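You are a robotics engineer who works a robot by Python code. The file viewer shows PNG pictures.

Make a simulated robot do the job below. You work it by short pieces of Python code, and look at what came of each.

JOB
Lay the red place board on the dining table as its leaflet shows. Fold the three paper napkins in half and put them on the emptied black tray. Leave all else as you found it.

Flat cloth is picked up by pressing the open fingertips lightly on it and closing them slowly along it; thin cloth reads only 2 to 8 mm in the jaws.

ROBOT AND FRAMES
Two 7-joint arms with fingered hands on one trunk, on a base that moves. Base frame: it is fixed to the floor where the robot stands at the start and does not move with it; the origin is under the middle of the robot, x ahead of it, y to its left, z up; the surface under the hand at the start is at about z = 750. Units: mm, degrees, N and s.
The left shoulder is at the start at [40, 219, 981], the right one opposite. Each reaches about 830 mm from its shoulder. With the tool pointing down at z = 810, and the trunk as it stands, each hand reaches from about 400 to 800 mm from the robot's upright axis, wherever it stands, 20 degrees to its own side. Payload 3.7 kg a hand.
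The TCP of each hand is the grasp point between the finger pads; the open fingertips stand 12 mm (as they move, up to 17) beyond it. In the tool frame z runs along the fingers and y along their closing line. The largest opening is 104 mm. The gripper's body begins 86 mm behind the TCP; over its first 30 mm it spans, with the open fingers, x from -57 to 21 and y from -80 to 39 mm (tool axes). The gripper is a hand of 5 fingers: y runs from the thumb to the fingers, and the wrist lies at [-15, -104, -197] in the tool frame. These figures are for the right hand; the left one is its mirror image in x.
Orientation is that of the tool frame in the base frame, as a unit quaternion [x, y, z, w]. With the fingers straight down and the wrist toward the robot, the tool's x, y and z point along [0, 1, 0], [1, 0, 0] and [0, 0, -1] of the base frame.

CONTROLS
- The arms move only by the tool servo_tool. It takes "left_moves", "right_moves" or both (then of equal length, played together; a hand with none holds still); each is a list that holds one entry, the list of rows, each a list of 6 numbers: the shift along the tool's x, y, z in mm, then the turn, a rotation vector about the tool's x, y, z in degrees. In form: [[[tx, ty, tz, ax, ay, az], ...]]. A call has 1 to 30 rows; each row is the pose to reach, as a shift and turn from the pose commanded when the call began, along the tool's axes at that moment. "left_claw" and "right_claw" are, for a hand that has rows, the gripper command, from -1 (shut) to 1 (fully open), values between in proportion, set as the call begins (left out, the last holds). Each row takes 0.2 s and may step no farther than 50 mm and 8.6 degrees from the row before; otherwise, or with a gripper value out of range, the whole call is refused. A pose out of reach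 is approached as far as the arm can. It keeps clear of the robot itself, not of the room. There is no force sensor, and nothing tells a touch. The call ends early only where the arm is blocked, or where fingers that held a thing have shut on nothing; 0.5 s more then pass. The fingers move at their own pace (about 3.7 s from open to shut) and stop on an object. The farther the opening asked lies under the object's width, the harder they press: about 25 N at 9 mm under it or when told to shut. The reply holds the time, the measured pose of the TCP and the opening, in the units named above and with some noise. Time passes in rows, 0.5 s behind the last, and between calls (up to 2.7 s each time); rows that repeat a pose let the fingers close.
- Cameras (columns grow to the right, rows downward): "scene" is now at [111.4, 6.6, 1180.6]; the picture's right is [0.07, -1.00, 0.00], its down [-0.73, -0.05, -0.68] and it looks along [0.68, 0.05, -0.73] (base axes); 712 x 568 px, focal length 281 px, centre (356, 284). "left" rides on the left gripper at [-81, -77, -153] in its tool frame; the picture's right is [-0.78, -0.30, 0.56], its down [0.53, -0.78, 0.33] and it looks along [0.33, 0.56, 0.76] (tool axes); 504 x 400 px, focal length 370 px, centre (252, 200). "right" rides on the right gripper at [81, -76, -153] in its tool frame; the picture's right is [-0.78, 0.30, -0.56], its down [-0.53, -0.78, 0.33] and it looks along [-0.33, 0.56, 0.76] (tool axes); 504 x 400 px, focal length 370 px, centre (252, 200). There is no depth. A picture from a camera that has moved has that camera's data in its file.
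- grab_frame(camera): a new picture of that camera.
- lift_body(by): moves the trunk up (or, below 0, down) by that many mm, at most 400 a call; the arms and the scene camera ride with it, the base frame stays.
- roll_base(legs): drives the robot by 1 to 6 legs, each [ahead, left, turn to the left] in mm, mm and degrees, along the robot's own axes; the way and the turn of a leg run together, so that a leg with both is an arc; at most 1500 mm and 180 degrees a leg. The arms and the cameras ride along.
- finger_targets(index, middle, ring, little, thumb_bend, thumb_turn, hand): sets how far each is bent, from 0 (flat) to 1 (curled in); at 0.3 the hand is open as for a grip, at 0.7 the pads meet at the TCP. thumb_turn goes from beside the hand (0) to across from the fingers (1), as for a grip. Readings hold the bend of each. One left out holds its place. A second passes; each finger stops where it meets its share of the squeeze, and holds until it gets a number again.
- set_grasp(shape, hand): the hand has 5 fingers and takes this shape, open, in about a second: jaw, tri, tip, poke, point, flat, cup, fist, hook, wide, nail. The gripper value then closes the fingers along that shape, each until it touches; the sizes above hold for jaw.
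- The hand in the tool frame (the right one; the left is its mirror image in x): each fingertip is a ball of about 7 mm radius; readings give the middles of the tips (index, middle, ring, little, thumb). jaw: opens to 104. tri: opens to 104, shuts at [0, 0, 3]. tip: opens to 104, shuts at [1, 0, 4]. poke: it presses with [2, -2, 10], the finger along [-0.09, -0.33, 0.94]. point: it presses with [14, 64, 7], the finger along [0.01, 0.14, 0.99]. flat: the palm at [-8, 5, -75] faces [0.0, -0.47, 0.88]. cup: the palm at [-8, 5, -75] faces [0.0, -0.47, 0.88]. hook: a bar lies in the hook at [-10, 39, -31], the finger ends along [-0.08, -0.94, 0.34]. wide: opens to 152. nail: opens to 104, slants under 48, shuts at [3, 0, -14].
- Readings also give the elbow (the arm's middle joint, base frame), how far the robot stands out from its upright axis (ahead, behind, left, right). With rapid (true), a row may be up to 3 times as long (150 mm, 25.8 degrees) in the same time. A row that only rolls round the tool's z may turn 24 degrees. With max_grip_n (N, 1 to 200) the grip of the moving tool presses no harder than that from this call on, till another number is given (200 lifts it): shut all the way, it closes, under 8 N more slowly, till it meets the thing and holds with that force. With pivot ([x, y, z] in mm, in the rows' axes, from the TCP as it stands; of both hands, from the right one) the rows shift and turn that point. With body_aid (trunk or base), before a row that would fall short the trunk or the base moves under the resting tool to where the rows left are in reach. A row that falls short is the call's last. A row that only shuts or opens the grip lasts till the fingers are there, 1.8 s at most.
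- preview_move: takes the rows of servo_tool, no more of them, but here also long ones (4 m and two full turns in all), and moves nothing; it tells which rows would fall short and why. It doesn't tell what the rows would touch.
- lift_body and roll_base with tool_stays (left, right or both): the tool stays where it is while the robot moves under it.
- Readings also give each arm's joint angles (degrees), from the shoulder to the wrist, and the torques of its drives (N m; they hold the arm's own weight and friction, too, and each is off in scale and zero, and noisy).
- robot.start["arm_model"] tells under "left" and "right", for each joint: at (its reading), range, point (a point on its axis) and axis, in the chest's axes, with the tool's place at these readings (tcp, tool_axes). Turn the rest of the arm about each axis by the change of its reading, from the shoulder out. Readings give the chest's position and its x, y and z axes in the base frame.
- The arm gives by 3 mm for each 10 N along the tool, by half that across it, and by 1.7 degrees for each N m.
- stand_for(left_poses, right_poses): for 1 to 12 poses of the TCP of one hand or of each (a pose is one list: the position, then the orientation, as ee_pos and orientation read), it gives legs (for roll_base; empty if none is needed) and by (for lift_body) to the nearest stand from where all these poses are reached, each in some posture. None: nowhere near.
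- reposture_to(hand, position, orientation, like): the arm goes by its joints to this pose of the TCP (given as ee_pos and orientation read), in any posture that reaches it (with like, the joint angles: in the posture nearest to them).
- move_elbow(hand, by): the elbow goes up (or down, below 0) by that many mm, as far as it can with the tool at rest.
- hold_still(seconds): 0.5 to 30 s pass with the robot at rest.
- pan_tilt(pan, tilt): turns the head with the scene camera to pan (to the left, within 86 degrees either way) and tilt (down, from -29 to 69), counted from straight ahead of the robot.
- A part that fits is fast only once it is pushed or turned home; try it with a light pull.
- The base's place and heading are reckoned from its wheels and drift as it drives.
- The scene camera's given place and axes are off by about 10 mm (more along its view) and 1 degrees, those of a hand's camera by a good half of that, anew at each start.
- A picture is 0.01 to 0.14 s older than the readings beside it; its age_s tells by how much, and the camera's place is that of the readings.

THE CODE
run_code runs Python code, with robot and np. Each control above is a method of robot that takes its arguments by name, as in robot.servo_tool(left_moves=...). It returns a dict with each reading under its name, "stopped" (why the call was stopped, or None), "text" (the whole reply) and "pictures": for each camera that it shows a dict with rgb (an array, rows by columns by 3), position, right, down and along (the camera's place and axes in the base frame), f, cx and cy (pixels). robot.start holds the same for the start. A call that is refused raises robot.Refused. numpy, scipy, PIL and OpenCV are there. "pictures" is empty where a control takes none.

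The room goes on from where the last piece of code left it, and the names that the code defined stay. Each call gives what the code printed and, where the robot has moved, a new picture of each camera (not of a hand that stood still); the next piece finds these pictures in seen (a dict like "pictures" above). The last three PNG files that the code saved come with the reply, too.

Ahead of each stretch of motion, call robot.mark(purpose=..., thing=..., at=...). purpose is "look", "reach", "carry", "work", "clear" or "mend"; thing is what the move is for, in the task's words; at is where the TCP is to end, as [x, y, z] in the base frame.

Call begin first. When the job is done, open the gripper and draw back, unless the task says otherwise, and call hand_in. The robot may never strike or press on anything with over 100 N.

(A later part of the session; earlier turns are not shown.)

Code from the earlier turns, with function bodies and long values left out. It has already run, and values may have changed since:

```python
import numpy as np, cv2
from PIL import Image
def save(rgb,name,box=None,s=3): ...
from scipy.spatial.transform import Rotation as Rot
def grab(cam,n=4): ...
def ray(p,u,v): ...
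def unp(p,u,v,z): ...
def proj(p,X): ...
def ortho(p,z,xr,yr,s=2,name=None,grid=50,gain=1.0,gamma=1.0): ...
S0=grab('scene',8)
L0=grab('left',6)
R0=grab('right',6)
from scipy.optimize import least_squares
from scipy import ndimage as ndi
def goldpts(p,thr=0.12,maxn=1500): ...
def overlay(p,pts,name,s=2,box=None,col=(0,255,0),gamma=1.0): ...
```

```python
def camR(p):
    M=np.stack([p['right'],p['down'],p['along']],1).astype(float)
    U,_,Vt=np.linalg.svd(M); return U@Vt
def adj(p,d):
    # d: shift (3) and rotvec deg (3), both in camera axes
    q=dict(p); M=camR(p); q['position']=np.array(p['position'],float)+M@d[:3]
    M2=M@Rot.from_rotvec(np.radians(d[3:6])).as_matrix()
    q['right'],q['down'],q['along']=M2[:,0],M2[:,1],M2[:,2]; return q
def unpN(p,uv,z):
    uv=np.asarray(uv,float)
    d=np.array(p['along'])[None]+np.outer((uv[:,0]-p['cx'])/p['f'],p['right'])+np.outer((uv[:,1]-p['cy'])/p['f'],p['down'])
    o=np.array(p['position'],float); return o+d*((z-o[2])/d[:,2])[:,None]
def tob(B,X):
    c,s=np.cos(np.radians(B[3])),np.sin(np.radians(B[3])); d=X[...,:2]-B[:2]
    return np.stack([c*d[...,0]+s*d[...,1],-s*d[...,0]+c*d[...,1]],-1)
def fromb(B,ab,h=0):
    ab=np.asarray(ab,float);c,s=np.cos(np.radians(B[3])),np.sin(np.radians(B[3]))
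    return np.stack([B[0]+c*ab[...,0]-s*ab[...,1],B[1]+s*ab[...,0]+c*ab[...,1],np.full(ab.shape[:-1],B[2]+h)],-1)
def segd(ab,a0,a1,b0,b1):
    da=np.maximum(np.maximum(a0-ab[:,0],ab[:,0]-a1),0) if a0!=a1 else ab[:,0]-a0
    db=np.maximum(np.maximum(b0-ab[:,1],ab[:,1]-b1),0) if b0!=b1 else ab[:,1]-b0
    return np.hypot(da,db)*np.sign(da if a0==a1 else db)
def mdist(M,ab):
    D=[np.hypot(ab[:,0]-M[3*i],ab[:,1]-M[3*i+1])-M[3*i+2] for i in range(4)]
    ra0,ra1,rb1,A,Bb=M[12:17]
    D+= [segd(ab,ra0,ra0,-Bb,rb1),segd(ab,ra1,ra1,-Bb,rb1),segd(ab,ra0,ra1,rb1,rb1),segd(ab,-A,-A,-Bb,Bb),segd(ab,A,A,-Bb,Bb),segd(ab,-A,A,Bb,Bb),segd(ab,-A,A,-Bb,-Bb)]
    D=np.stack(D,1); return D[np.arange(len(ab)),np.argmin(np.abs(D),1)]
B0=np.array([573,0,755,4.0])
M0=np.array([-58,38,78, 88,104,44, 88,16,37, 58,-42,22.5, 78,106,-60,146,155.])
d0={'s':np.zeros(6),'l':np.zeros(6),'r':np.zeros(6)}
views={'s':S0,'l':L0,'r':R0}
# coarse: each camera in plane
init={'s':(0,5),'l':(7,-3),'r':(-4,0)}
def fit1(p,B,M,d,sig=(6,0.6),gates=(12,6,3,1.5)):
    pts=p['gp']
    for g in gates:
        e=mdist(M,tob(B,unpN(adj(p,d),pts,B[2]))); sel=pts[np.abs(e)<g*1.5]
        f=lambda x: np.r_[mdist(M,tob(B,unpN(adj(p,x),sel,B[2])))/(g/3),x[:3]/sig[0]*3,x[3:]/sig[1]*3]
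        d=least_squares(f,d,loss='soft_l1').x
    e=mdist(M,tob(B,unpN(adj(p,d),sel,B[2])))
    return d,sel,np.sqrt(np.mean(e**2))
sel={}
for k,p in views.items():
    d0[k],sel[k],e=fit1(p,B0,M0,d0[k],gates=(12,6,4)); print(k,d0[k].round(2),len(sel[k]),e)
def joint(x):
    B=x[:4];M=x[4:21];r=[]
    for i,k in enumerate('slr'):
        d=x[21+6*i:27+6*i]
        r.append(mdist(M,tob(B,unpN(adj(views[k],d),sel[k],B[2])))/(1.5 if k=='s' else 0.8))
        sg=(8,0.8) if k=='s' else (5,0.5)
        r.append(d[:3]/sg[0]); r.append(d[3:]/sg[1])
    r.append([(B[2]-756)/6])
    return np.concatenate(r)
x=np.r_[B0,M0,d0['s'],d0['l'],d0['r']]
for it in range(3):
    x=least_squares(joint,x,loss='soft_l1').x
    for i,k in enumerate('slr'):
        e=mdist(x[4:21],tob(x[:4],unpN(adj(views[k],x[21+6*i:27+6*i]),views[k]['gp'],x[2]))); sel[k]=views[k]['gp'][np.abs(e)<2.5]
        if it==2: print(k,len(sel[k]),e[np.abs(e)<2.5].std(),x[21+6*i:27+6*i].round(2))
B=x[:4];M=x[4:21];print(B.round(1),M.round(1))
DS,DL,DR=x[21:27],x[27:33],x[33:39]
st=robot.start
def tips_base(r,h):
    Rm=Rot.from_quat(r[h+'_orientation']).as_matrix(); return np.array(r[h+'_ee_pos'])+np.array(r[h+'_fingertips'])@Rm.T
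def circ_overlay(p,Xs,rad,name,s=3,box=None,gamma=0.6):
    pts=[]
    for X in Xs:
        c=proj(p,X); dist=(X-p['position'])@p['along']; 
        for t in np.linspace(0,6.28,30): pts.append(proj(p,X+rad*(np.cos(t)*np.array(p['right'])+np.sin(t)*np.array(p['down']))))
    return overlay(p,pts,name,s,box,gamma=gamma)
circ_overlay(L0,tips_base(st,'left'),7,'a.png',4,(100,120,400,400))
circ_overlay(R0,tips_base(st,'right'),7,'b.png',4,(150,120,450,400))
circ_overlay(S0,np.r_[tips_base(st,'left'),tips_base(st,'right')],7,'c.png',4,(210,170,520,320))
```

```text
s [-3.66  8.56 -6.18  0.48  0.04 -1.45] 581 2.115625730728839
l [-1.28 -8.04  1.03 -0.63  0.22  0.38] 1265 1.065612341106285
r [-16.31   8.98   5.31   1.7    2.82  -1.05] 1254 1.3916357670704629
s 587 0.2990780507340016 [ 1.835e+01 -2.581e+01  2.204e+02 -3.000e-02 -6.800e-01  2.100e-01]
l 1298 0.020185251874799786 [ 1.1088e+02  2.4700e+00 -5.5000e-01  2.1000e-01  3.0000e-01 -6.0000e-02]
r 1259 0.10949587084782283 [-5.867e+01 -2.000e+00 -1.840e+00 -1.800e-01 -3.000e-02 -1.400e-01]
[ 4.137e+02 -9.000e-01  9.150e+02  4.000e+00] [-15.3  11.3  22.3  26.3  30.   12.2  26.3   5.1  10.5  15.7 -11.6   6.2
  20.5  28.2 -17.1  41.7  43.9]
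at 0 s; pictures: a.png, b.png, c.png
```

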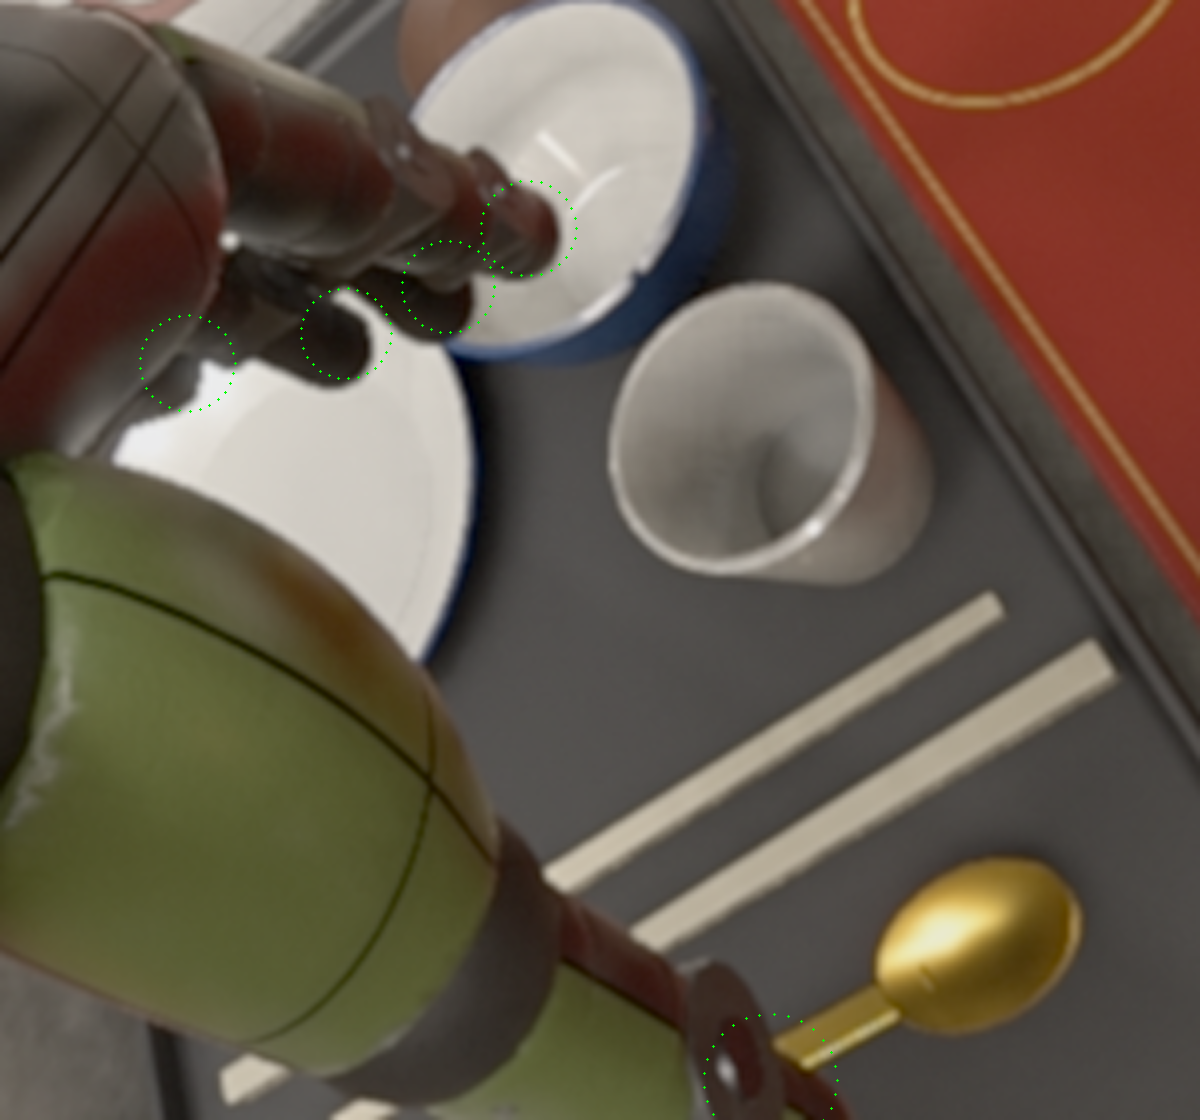

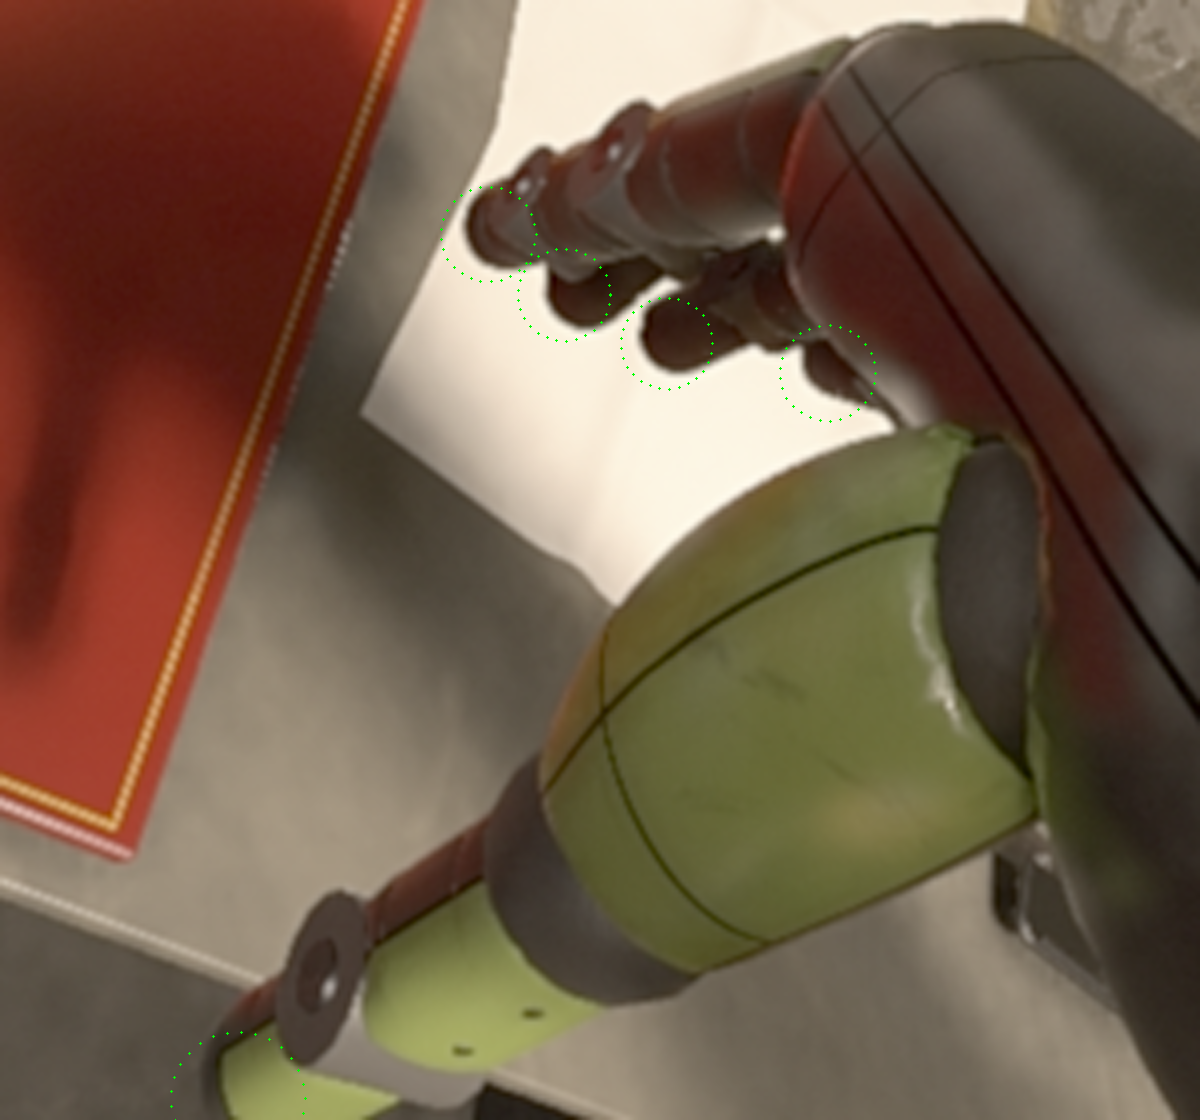

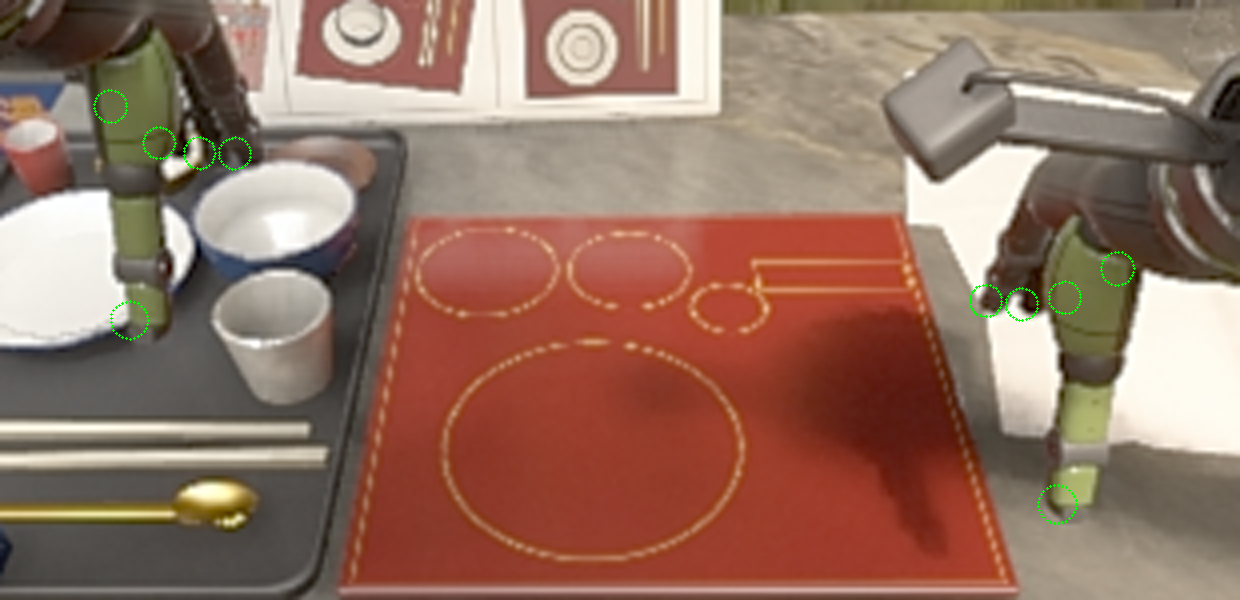

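```python
def rob(r): return np.sign(r)*np.sqrt(2*(np.sqrt(1+r*r)-1))
def bres(q,B,M,pts):
    X=unpN(q,pts,B[2]); dist=np.linalg.norm(X-q['position'],axis=1)
    return mdist(M,tob(B,X))/dist*q['f']
def joint(x):
    B=x[:4];M=x[4:21];r=[]
    for i,k in enumerate('slr'):
        d=x[21+6*i:27+6*i]
        r.append(rob(bres(adj(views[k],d),B,M,sel[k])/0.4)*0.3)
        sg=(8,0.8) if k=='s' else (4,0.5)
        r.append(d[:3]/sg[0]); r.append(d[3:]/sg[1])
    r.append([(B[2]-756)/5])
    return np.concatenate(r)
for k,p in views.items():
    d0[k],sel[k],e=fit1(p,B0,M0,np.zeros(6),gates=(12,6,4))
x=np.r_[B0,M0,d0['s'],d0['l'],d0['r']]
for it in range(3):
    x=least_squares(joint,x).x
    for i,k in enumerate('slr'):
        e=bres(adj(views[k],x[21+6*i:27+6*i]),x[:4],x[4:21],views[k]['gp']); sel[k]=views[k]['gp'][np.abs(e)<1.5]
        if it==2: print(k,len(sel[k]),e[np.abs(e)<1.5].std(),x[21+6*i:27+6*i].round(2))
np.set_printoptions(suppress=True,linewidth=150)
B=x[:4];M=x[4:21];print(B.round(1),M.round(1))
DS,DL,DR=x[21:27],x[27:33],x[33:39]
S0c,L0c,R0c=adj(S0,DS),adj(L0,DL),adj(R0,DR)
for i in range(4): print(fromb(B,M[3*i:3*i+2]).round(1),M[3*i+2]*2)
circ_overlay(L0c,tips_base(st,'left'),7,'a.png',3,(100,120,400,400))
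circ_overlay(R0c,tips_base(st,'right'),7,'b.png',3,(150,120,450,400))
circ_overlay(S0c,np.r_[tips_base(st,'left'),tips_base(st,'right')],7,'c.png',4,(210,170,520,320))
```

```text
s 573 0.34561285480277804 [ 2.96  1.55 -7.46 -0.09 -0.8   0.17]
l 1298 0.061188617771852916 [ 0.62 -2.31  6.03  0.18  0.24 -0.14]
r 1231 0.11855135986630842 [-1.01  2.1  -2.71 -0.46 -0.18 -0.34]
[565.   -0.1 759.6   4.1] [-52.5  39.8  77.7  92.2 104.7  42.6  92.1  17.8  36.6  55.2 -40.2  21.6  71.8  98.7 -59.5 144.8 153.3]
[509.9  35.8 759.6] 155.32597922176694
[649.6 110.9 759.6] 85.225953497873
[655.7  24.2 759.6] 73.2603528512391
[622.9 -36.3 759.6] 43.19338980609037
at 0 s; pictures: a.png, b.png, c.png
```

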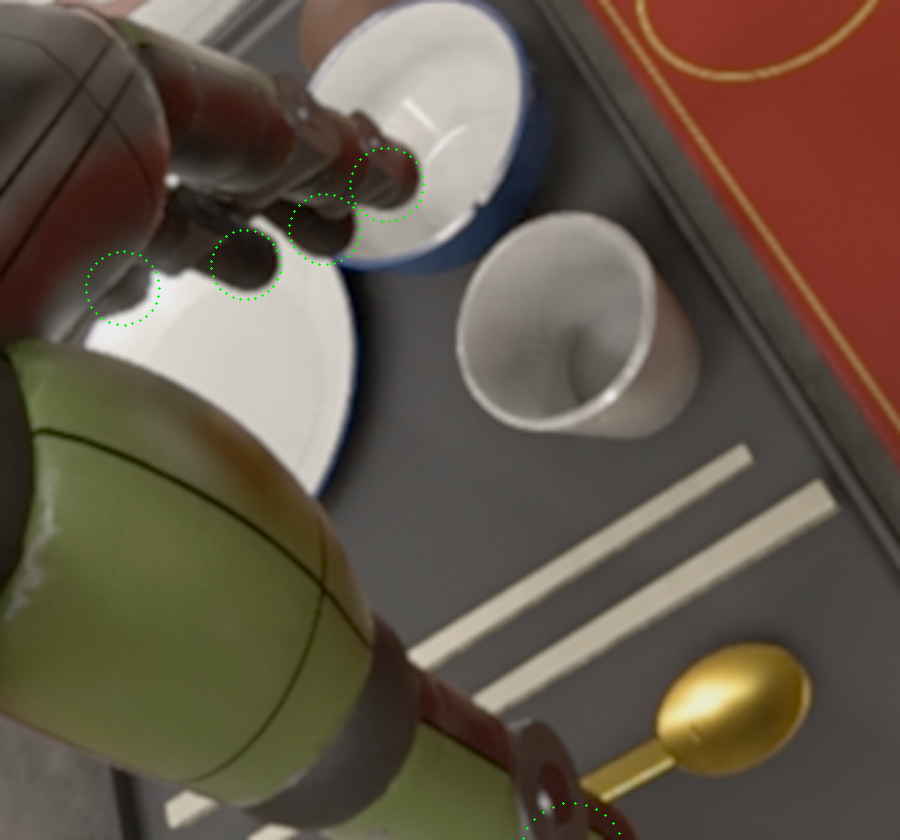

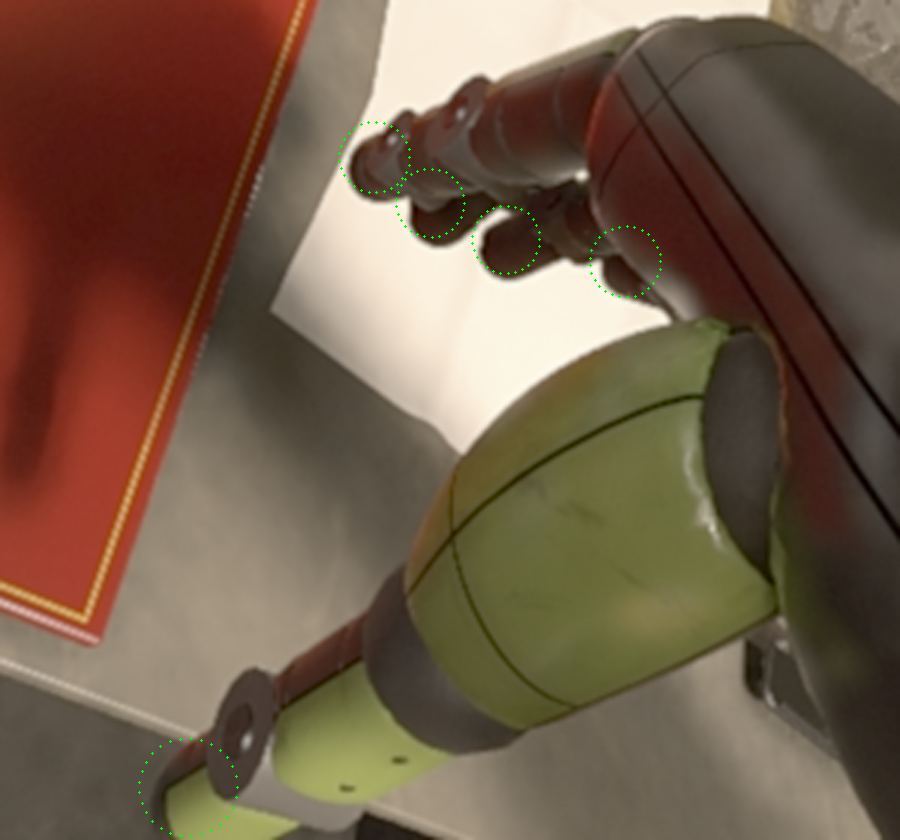

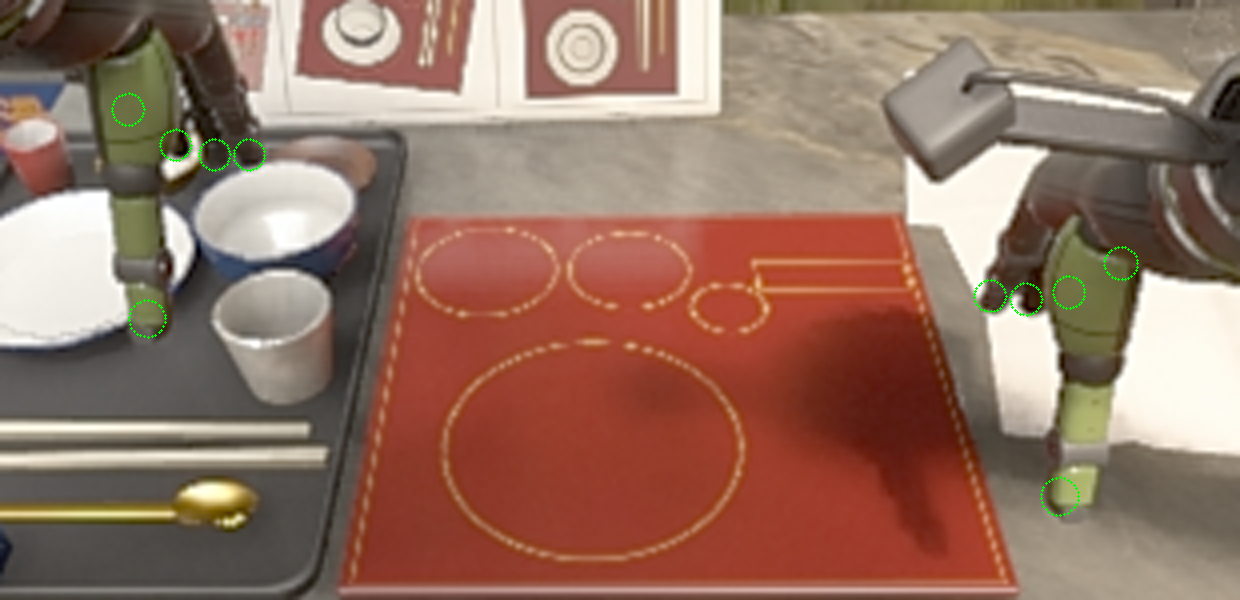

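```python
def ring(c,r,n=90):
    t=np.linspace(0,2*np.pi,n,endpoint=False)
    return np.stack([c[0]+r*np.cos(t),c[1]+r*np.sin(t),np.full(n,c[2])],1)
ortho(L0c,760,(400,830),(150,460),3,'a.png',gamma=0.6)
ortho(S0c,760,(380,830),(130,480),3,'b.png',gamma=0.6)
print(S0c['position'],L0c['position'])
```

```text
[ 105.40679422    3.20902434 1184.99644188] [ 408.94352231  118.59249784 1058.30978307]
at 0 s; pictures: a.png, b.png
```

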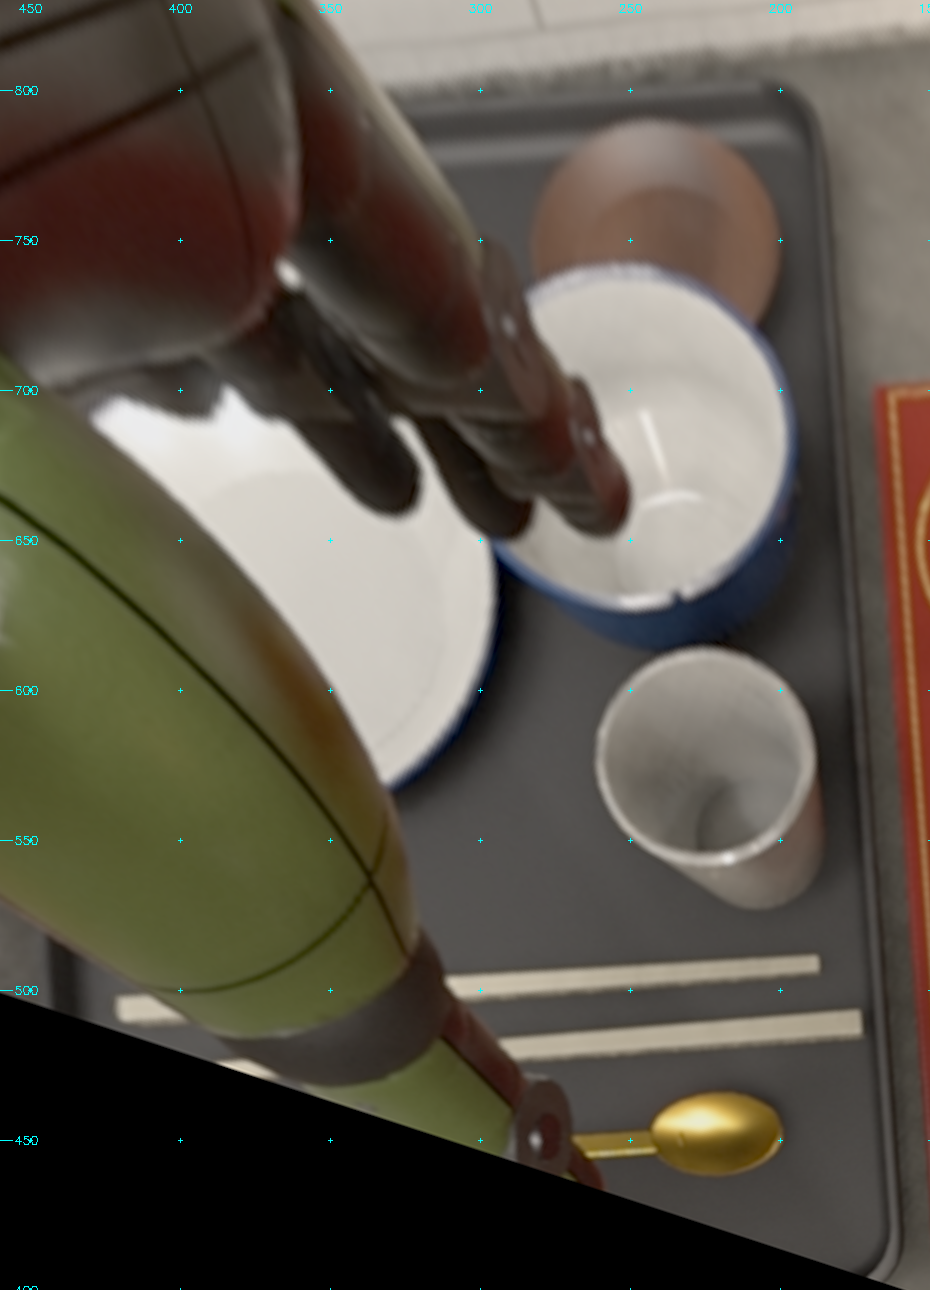

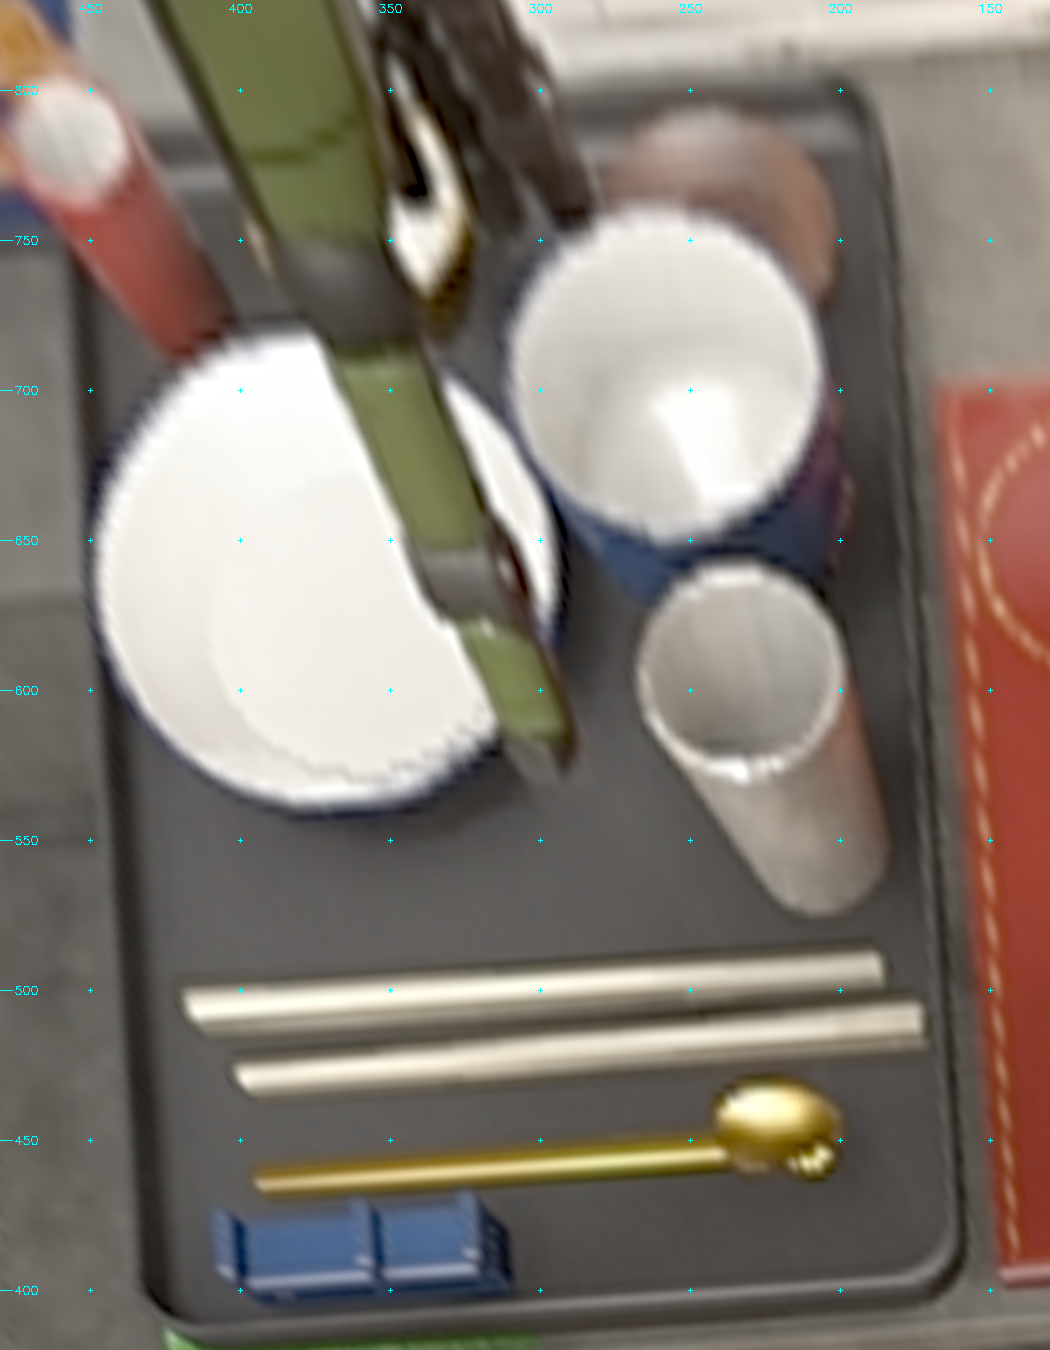

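```python
AM=robot.start['arm_model']
LAST={k:v for k,v in robot.start.items() if k not in('pictures','text','arm_model')}
def Rdown(yaw=0,pitch=0,roll=0):
    # yaw about base z (tool y from +x toward +y); pitch>0 leans tool z toward tool +y ; roll>0 leans tool z toward tool +x
    R0_=np.array([[0,1,0],[1,0,0],[0,0,-1.]])
    return Rot.from_euler('z',yaw,degrees=True).as_matrix()@R0_@Rot.from_euler('x',-pitch,degrees=True).as_matrix()@Rot.from_euler('y',roll,degrees=True).as_matrix()
CMD={h:(np.array(LAST[h+'_ee_pos'],float),Rot.from_quat(LAST[h+'_orientation']).as_matrix()) for h in('left','right')}
def relrow(c,p,Rm):
    return list(np.r_[c[1].T@(np.asarray(p,float)-c[0]),np.degrees(Rot.from_matrix(c[1].T@Rm).as_rotvec())].round(3))
def preview(h,poses):
    r=robot.preview_move(**{h+'_moves':[[relrow(CMD[h],p,Rm) for p,Rm in poses]]}); return r['text']
def fk(h,q,full=False):
    m=AM[h]; T=np.eye(4); pts=[]
    for i in range(7):
        a=np.array(m['axis'][i]);a/=np.linalg.norm(a); pt=np.array(m['point'][i]); pts.append(T[:3,:3]@pt+T[:3,3])
        Ri=Rot.from_rotvec(a*np.radians(q[i]-m['at'][i])).as_matrix(); Ti=np.eye(4);Ti[:3,:3]=Ri;Ti[:3,3]=pt-Ri@pt; T=T@Ti
    p=T[:3,:3]@np.array(m['tcp'])+T[:3,3]; Rm=T[:3,:3]@np.array(m['tool_axes']).T
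    return (p,Rm,np.array(pts)) if full else (p,Rm)
def ik(h,p,Rm,q0=None,chest=None,w=0.02):
    C=np.array(LAST['chest axes']).T if chest is None else chest[1]; c=np.array(LAST['chest position']) if chest is None else np.array(chest[0])
    pc=C.T@(np.array(p)-c); Rc=C.T@Rm; q0=np.array(LAST[h+'_joint angles'] if q0 is None else q0,float); rg=np.array(AM[h]['range'])
    def f(q):
        a,b=fk(h,q); return np.r_[a-pc,300*Rot.from_matrix(Rc.T@b).as_rotvec(),w*(q-q0)]
    s=least_squares(f,np.clip(q0,rg[:,0]+3,rg[:,1]-3),bounds=(rg[:,0]+2,rg[:,1]-2)); return s.x.round(0),round(float(np.linalg.norm(f(s.x)[:6])),1)
for nm,h,p,Rm in [('coaster45','left',(741,239,768),Rdown(45)),('coaster-45','left',(741,239,768),Rdown(-45)),('coaster45 hi','left',(741,239,850),Rdown(45)),('coasterplace','left',(650,111,770),Rdown(20)),('redcup','left',(725,410,790),Rdown(0)),('redcup45','left',(725,410,790),Rdown(45)),('dish','left',(735,340,770),Rdown(0)),('rest','left',(410,355,770),Rdown(4)),('restplace','left',(655,-100,770),Rdown(4)),('chop','left',(570,-85,780),Rdown(-86)),('chopR','right',(500,280,770),Rdown(4)),('spoonR','right',(445,280,770),Rdown(4)),('spoonRp','right',(600,-125,780),Rdown(94))]:
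    print(nm,ik(h,p,Rm),preview(h,[(p,Rm)]))
```

```text
coaster45 (array([ 88.,  -0., -81.,   8.,  49., -67.,  60.]), 5.8) left hand would fall short: row 1 (row 1: the arm is stretched; short by 5.0 mm and 1.0 degrees; no clear posture reaches the last pose from here; it does with the base 100.0 mm ahead and 0.0 to the left; it does with the tool turned by [0.0, -30.0, 0.0] degrees about the base axes; with body_aid the robot looks for a place from which the rows are in reach)
left fingertips at the last pose, as now bent (base frame): [[786.0, 276.0, 767.0], [774.0, 289.0, 766.0], [763.0, 301.0, 770.0], [750.0, 310.0, 789.0], [699.0, 198.0, 768.0]]
coaster-45 (array([ 86.,  12., -54.,   8.,  85., -65., -57.]), 28.6) left hand would fall short: row 1 (row 1: the arm is stretched; short by 30.0 mm and 4.0 degrees; no clear posture reaches the last pose from here; it does with the base 100.0 mm ahead and 0.0 to the left; it does with the tool turned by [21.0, -21.0, 0.0] degrees about the base axes; with body_aid the robot looks for a place from which the rows are in reach)
left fingertips at the last pose, as now bent (base frame): [[777.0, 194.0, 767.0], [790.0, 205.0, 766.0], [803.0, 217.0, 770.0], [811.0, 229.0, 789.0], [699.0, 281.0, 768.0]]
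coaster45 hi (array([ 95.,  -0., -80.,   8.,  51., -74.,  56.]), 8.4) left hand would fall short: row 1 (row 1: the arm is stretched; short by 9.0 mm and 1.0 degrees; no clear posture reaches the last pose from here; it does with the base 100.0 mm ahead and 0.0 to the left; it does with the tool turned by [21.0, -21.0, 0.0] degrees about the base axes; with body_aid the robot looks for a place from which the rows are in reach)
left fingertips at the last pose, as now bent (base frame): [[785.0, 276.0, 849.0], [774.0, 289.0, 848.0], [763.0, 301.0, 852.0], [750.0, 310.0, 871.0], [698.0, 197.0, 850.0]]
coasterplace (array([ 81.,  18., -77.,  70.,  44., -83.,  70.]), 0.0) every row is in reach
left fingertips at the last pose, as now bent (base frame): [[706.0, 125.0, 769.0], [701.0, 142.0, 768.0], [696.0, 158.0, 772.0], [688.0, 171.0, 791.0], [594.0, 91.0, 770.0]]
redcup (array([ 89.,  23., -60.,   8.,  72., -57., -19.]), 4.0) left hand would fall short: row 1 (row 1: the arm is stretched; short by 4.0 mm and 0.0 degrees; no clear posture reaches the last pose from here; it does with the base 100.0 mm ahead and 0.0 to the left; it does with the tool turned by [21.0, -21.0, 0.0] degrees about the base axes; with body_aid the robot looks for a place from which the rows are in reach)
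left fingertips at the last pose, as now bent (base frame): [[782.0, 404.0, 789.0], [783.0, 421.0, 788.0], [784.0, 438.0, 792.0], [781.0, 453.0, 811.0], [665.0, 410.0, 790.0]]
redcup45 (array([ 90.,  16., -77.,   8.,  53., -62.,  43.]), 2.3) every row is in reach
left fingertips at the last pose, as now bent (base frame): [[769.0, 447.0, 789.0], [758.0, 460.0, 788.0], [747.0, 472.0, 792.0], [734.0, 481.0, 811.0], [683.0, 368.0, 790.0]]
dish (array([ 84.,  23., -64.,  22.,  67., -57.,  -3.]), 0.1) every row is in reach
left fingertips at the last pose, as now bent (base frame): [[792.0, 334.0, 769.0], [793.0, 351.0, 768.0], [794.0, 368.0, 772.0], [791.0, 383.0, 791.0], [675.0, 340.0, 770.0]]
rest (array([ 74.,  88., -76., 129.,  60., -63.,  51.]), 0.0) every row is in reach
left fingertips at the last pose, as now bent (base frame): [[468.0, 353.0, 769.0], [467.0, 370.0, 768.0], [467.0, 387.0, 772.0], [463.0, 402.0, 791.0], [350.0, 351.0, 769.0]]
restplace (array([ 85., -16., -80.,  32.,  48., -70.,  57.]), 0.1) every row is in reach
left fingertips at the last pose, as now bent (base frame): [[713.0, -102.0, 769.0], [713.0, -85.0, 768.0], [712.0, -68.0, 772.0], [708.0, -53.0, 791.0], [596.0, -104.0, 769.0]]
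chop (array([ 77.,  -1., -58.,  48.,  84., -77., -45.]), 0.0) every row is in reach
left fingertips at the last pose, as now bent (base frame): [[568.0, -143.0, 778.0], [585.0, -143.0, 777.0], [602.0, -143.0, 781.0], [616.0, -139.0, 800.0], [565.0, -26.0, 779.0]]
chopR (array([ 87., -21., -90.,  61.,  50., -78.,  82.]), 46.7) right hand would fall short: row 1 (row 1: the arm would meet the other arm; short by 103.0 mm and 1.0 degrees; no clear posture reaches the last pose from here; it does with the base 71.0 mm ahead and 71.0 to the left; it does with the tool turned by [23.0, -20.0, 0.0] degrees about the base axes; with body_aid the robot looks for a place from which the rows are in reach)
right fingertips at the last pose, as now bent (base frame): [[557.0, 290.0, 769.0], [559.0, 273.0, 768.0], [560.0, 256.0, 772.0], [559.0, 241.0, 791.0], [440.0, 276.0, 770.0]]
spoonR (array([ 87., -21., -90.,  70.,  50., -84.,  89.]), 41.3) right hand would fall short: row 1 (row 1: joint 2 at its end (1 is at the shoulder); short by 41.0 mm and 1.0 degrees; no clear posture reaches the last pose from here; it does with the base 71.0 mm ahead and 71.0 to the left; it does with the tool turned by [15.0, 1.0, 0.0] degrees about the base axes; with body_aid the robot looks for a place from which the rows are in reach)
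right fingertips at the last pose, as now bent (base frame): [[502.0, 290.0, 769.0], [504.0, 273.0, 768.0], [505.0, 256.0, 772.0], [504.0, 241.0, 791.0], [385.0, 276.0, 770.0]]
spoonRp (array([ 77.,  17., -50.,  43.,  90., -93., -72.]), 0.1) every row is in reach
right fingertips at the last pose, as now bent (base frame): [[589.0, -68.0, 778.0], [606.0, -65.0, 777.0], [623.0, -64.0, 781.0], [638.0, -65.0, 800.0], [603.0, -184.0, 779.0]]
at 0 s; pictures: scene
```

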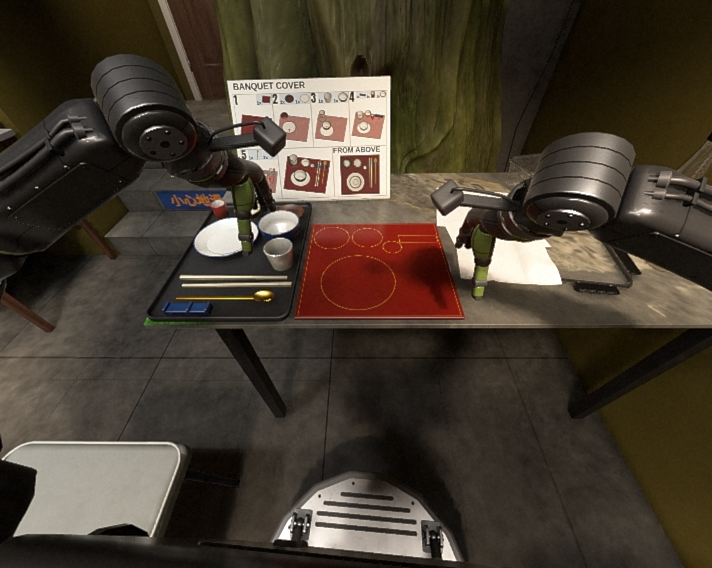

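```python
ch=(np.array([71,0,980.]),np.eye(3))
for nm,h,p,Rm in [('coaster45','left',(741,239,768),Rdown(45)),('coaster-45','left',(741,239,768),Rdown(-45)),('coaster45 hi','left',(741,239,870),Rdown(45)),('redcup','left',(725,410,790),Rdown(0)),('redcup-45','left',(725,410,790),Rdown(-45)),('rest','left',(410,355,770),Rdown(4)),('restplace','left',(655,-100,770),Rdown(4)),('chop','left',(570,-85,780),Rdown(-86)),('chop180','left',(500,300,770),Rdown(-176)),('spoon180','left',(445,280,770),Rdown(-176)),('spoon0','left',(445,280,770),Rdown(4)),('spoonp','left',(600,-125,780),Rdown(-86)),('spoonp+','left',(600,-125,780),Rdown(94)),('plate','left',(510,36,775),Rdown(0)),('plate-45','left',(510,36,775),Rdown(-45)),('plate-135','left',(620,358,775),Rdown(-135)),('plate135','left',(620,358,775),Rdown(135)),('plate90','left',(510,36,775),Rdown(90))]:
    print(nm,ik(h,p,Rm,chest=ch,q0=[85,30,-60,90,65,-80,-100 if '180' in nm or '-135' in nm else 30]))
```

```text
coaster45 (array([ 79.,  23., -71.,  60.,  37., -90.,  77.]), 0.0)
coaster-45 (array([ 75.,  28., -52.,  46.,  80., -71., -37.]), 0.0)
coaster45 hi (array([ 90.,  21., -70.,  57.,  42., -97.,  71.]), 0.0)
redcup (array([ 75.,  47., -59.,  59.,  66., -65.,   7.]), 0.0)
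redcup-45 (array([ 88.,  29., -46.,   8.,  82., -80., -71.]), 4.7)
rest (array([ 76., 101., -81., 141.,  59., -60.,  53.]), 0.0)
restplace (array([ 80.,  -6., -76.,  64.,  39., -86.,  70.]), 0.0)
chop (array([ 72.,   9., -62.,  75.,  82., -75., -27.]), 0.0)
chop180 (array([  95.,   45., -102.,   77.,  118., -113., -141.]), 0.0)
spoon180 (array([  89.,   52.,  -91.,   94.,  117., -113., -128.]), 0.0)
spoon0 (array([ 67.,  81., -70., 141.,  53., -76.,  67.]), 0.0)
spoonp (array([ 75.,  -2., -61.,  58.,  81., -75., -34.]), 0.0)
spoonp+ (array([  94.,  -21.,  -97.,   42.,   82., -113.,  152.]), 64.2)
plate (array([  70.,   24.,  -71.,  120.,   40., -105.,   80.]), 0.0)
plate-45 (array([ 70.,  36., -68., 117.,  60., -74.,  32.]), 0.0)
plate-135 (array([  96.,   23., -145.,   15.,  162., -113., -146.]), 15.3)
plate135 (array([  98.,   26., -115.,   47.,   92., -113.,  150.]), 0.0)
plate90 (array([ 101.,    2., -105.,   84.,   96., -113.,  169.]), 0.0)
at 0 s; pictures: none, as the robot has not moved
```

```python
def upd(r):
    for k,v in r.items():
        if k not in('pictures','text'): LAST[k]=v
def resync(hs=('left','right')):
    for h in hs: CMD[h]=(np.array(LAST[h+'_ee_pos'],float),Rot.from_quat(LAST[h+'_orientation']).as_matrix())
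robot.mark(purpose='reach',thing='brown coaster',at=[536,199,909])
r=robot.roll_base(legs=[[55,0,0]]); upd(r); print(r['text'])
resync()
S1=grab('scene',6);L1=grab('left',4);R1=grab('right',4)
for p in (S1,L1,R1): p['st']=dict(LAST)
for p in (S0,L0,R0): p['st']={k:v for k,v in robot.start.items() if k not in('pictures','text','arm_model')}
```

```text
time_s: 1.4
left_ee_pos: [537.0, 198.7, 908.8]
left_orientation: [0.707, 0.707, -0.003, -0.001]
left_width: 103.7
left_shape: jaw
left_bend: [0.3, 0.3, 0.3, 0.3, 0.3, 0.97]
left_fingertips: [[-5.8, 57.8, 2.5], [10.9, 58.9, 3.7], [28.9, 60.6, 0.3], [43.6, 56.9, -19.2], [0.9, -58.0, 2.4]]
left_joint angles: [88.6, 50.4, -62.4, 115.7, 67.5, -96.6, 58.3]
left_joint torques: [14.37, 0.18, 5.92, -0.56, -0.65, 0.36, 0.23]
left_elbow: [310.9, 452.2, 985.0]
right_ee_pos: [507.9, -148.4, 867.0]
right_orientation: [0.707, 0.707, 0.002, 0.002]
right_width: 103.7
right_shape: jaw
right_bend: [0.3, 0.3, 0.3, 0.3, 0.3, 0.97]
right_fingertips: [[5.7, 58.3, 3.0], [-10.4, 58.6, 4.3], [-27.8, 59.2, 0.0], [-43.2, 56.3, -19.0], [-0.7, -58.9, 2.5]]
right_joint angles: [86.6, 45.8, -68.0, 124.2, 62.2, -97.5, 71.1]
right_joint torques: [12.1, -0.48, 5.81, -0.04, -0.66, 0.19, 0.01]
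right_elbow: [329.0, -434.0, 973.9]
trunk travel left (down, up): [-218.0, 254.0]
robot x, y, heading: [57.4, 1.6, 0.0]
stands out: [560.0, 430.0, 530.0, 500.0]
chest position: [57.3, 0.3, 980.3]
chest axes: [[1.0, -0.0008, -0.0024], [0.0008, 1.0, -0.0002], [0.0024, 0.0002, 1.0]]
head pan, tilt: [4.1, 46.9]
at 1 s; pictures: scene, right, left
```

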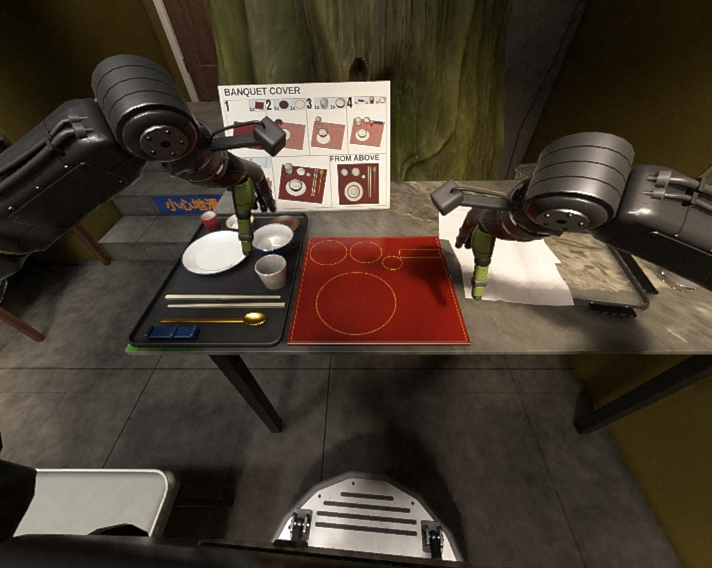

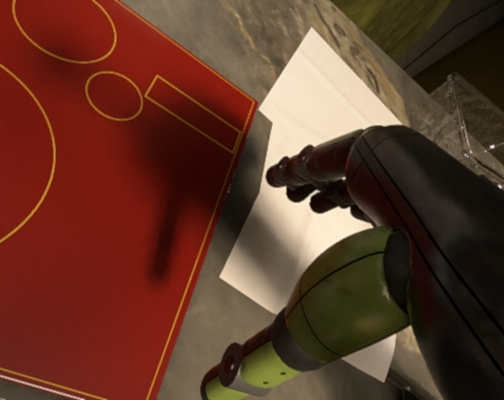

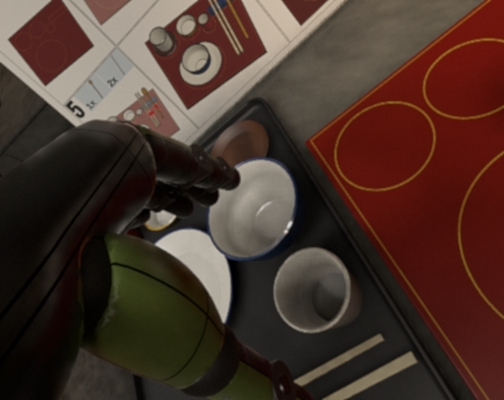

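```python
DM={'scene':DS,'left':DL,'right':DR}
def loc(p,cam,sig=(3,0.4),verbose=True,gates=(8,4,2,1.2)):
    if 'gp' not in p: p['gp']=goldpts(p)
    d0=DM[cam].copy(); d=d0.copy(); pts=p['gp']
    for g in gates:
        e=bres(adj(p,d),B,M,pts); X=tob(B,unpN(adj(p,d),pts,B[2])); s=pts[(np.abs(e)<g)&(np.abs(X[:,0])<150)&(np.abs(X[:,1])<160)]
        if len(s)<30: 
            print('no board'); return adj(p,d0)
        f=lambda x: np.r_[rob(bres(adj(p,x),B,M,s)/(g/3))*0.3,(x-d0)[:3]/sig[0],(x-d0)[3:]/sig[1]]
        d=least_squares(f,d).x
    p['sel']=s;p['d']=d
    if verbose: print(cam,len(s),bres(adj(p,d),B,M,s).std().round(2),(d-d0).round(2))
    return adj(p,d)
S1c,L1c,R1c=loc(S1,'scene'),loc(L1,'left'),loc(R1,'right')
ortho(S1c,760,(380,830),(130,480),3,'a.png',gamma=0.7)
ortho(L1c,760,(480,830),(150,460),3,'b.png',gamma=0.6)
save(255*(L1['rgb']/255)**0.7,'c.png',(0,0,340,170),4)
```

```text
scene 611 0.23 [ 0.81 -1.51 -0.53 -0.2  -0.11  0.09]
left 1125 0.07 [-0.46  0.38  0.14 -0.05  0.06 -0.  ]
right 1254 0.1 [-0.31  0.26 -0.18 -0.01  0.01 -0.02]
at 1 s; pictures: a.png, b.png, c.png
```

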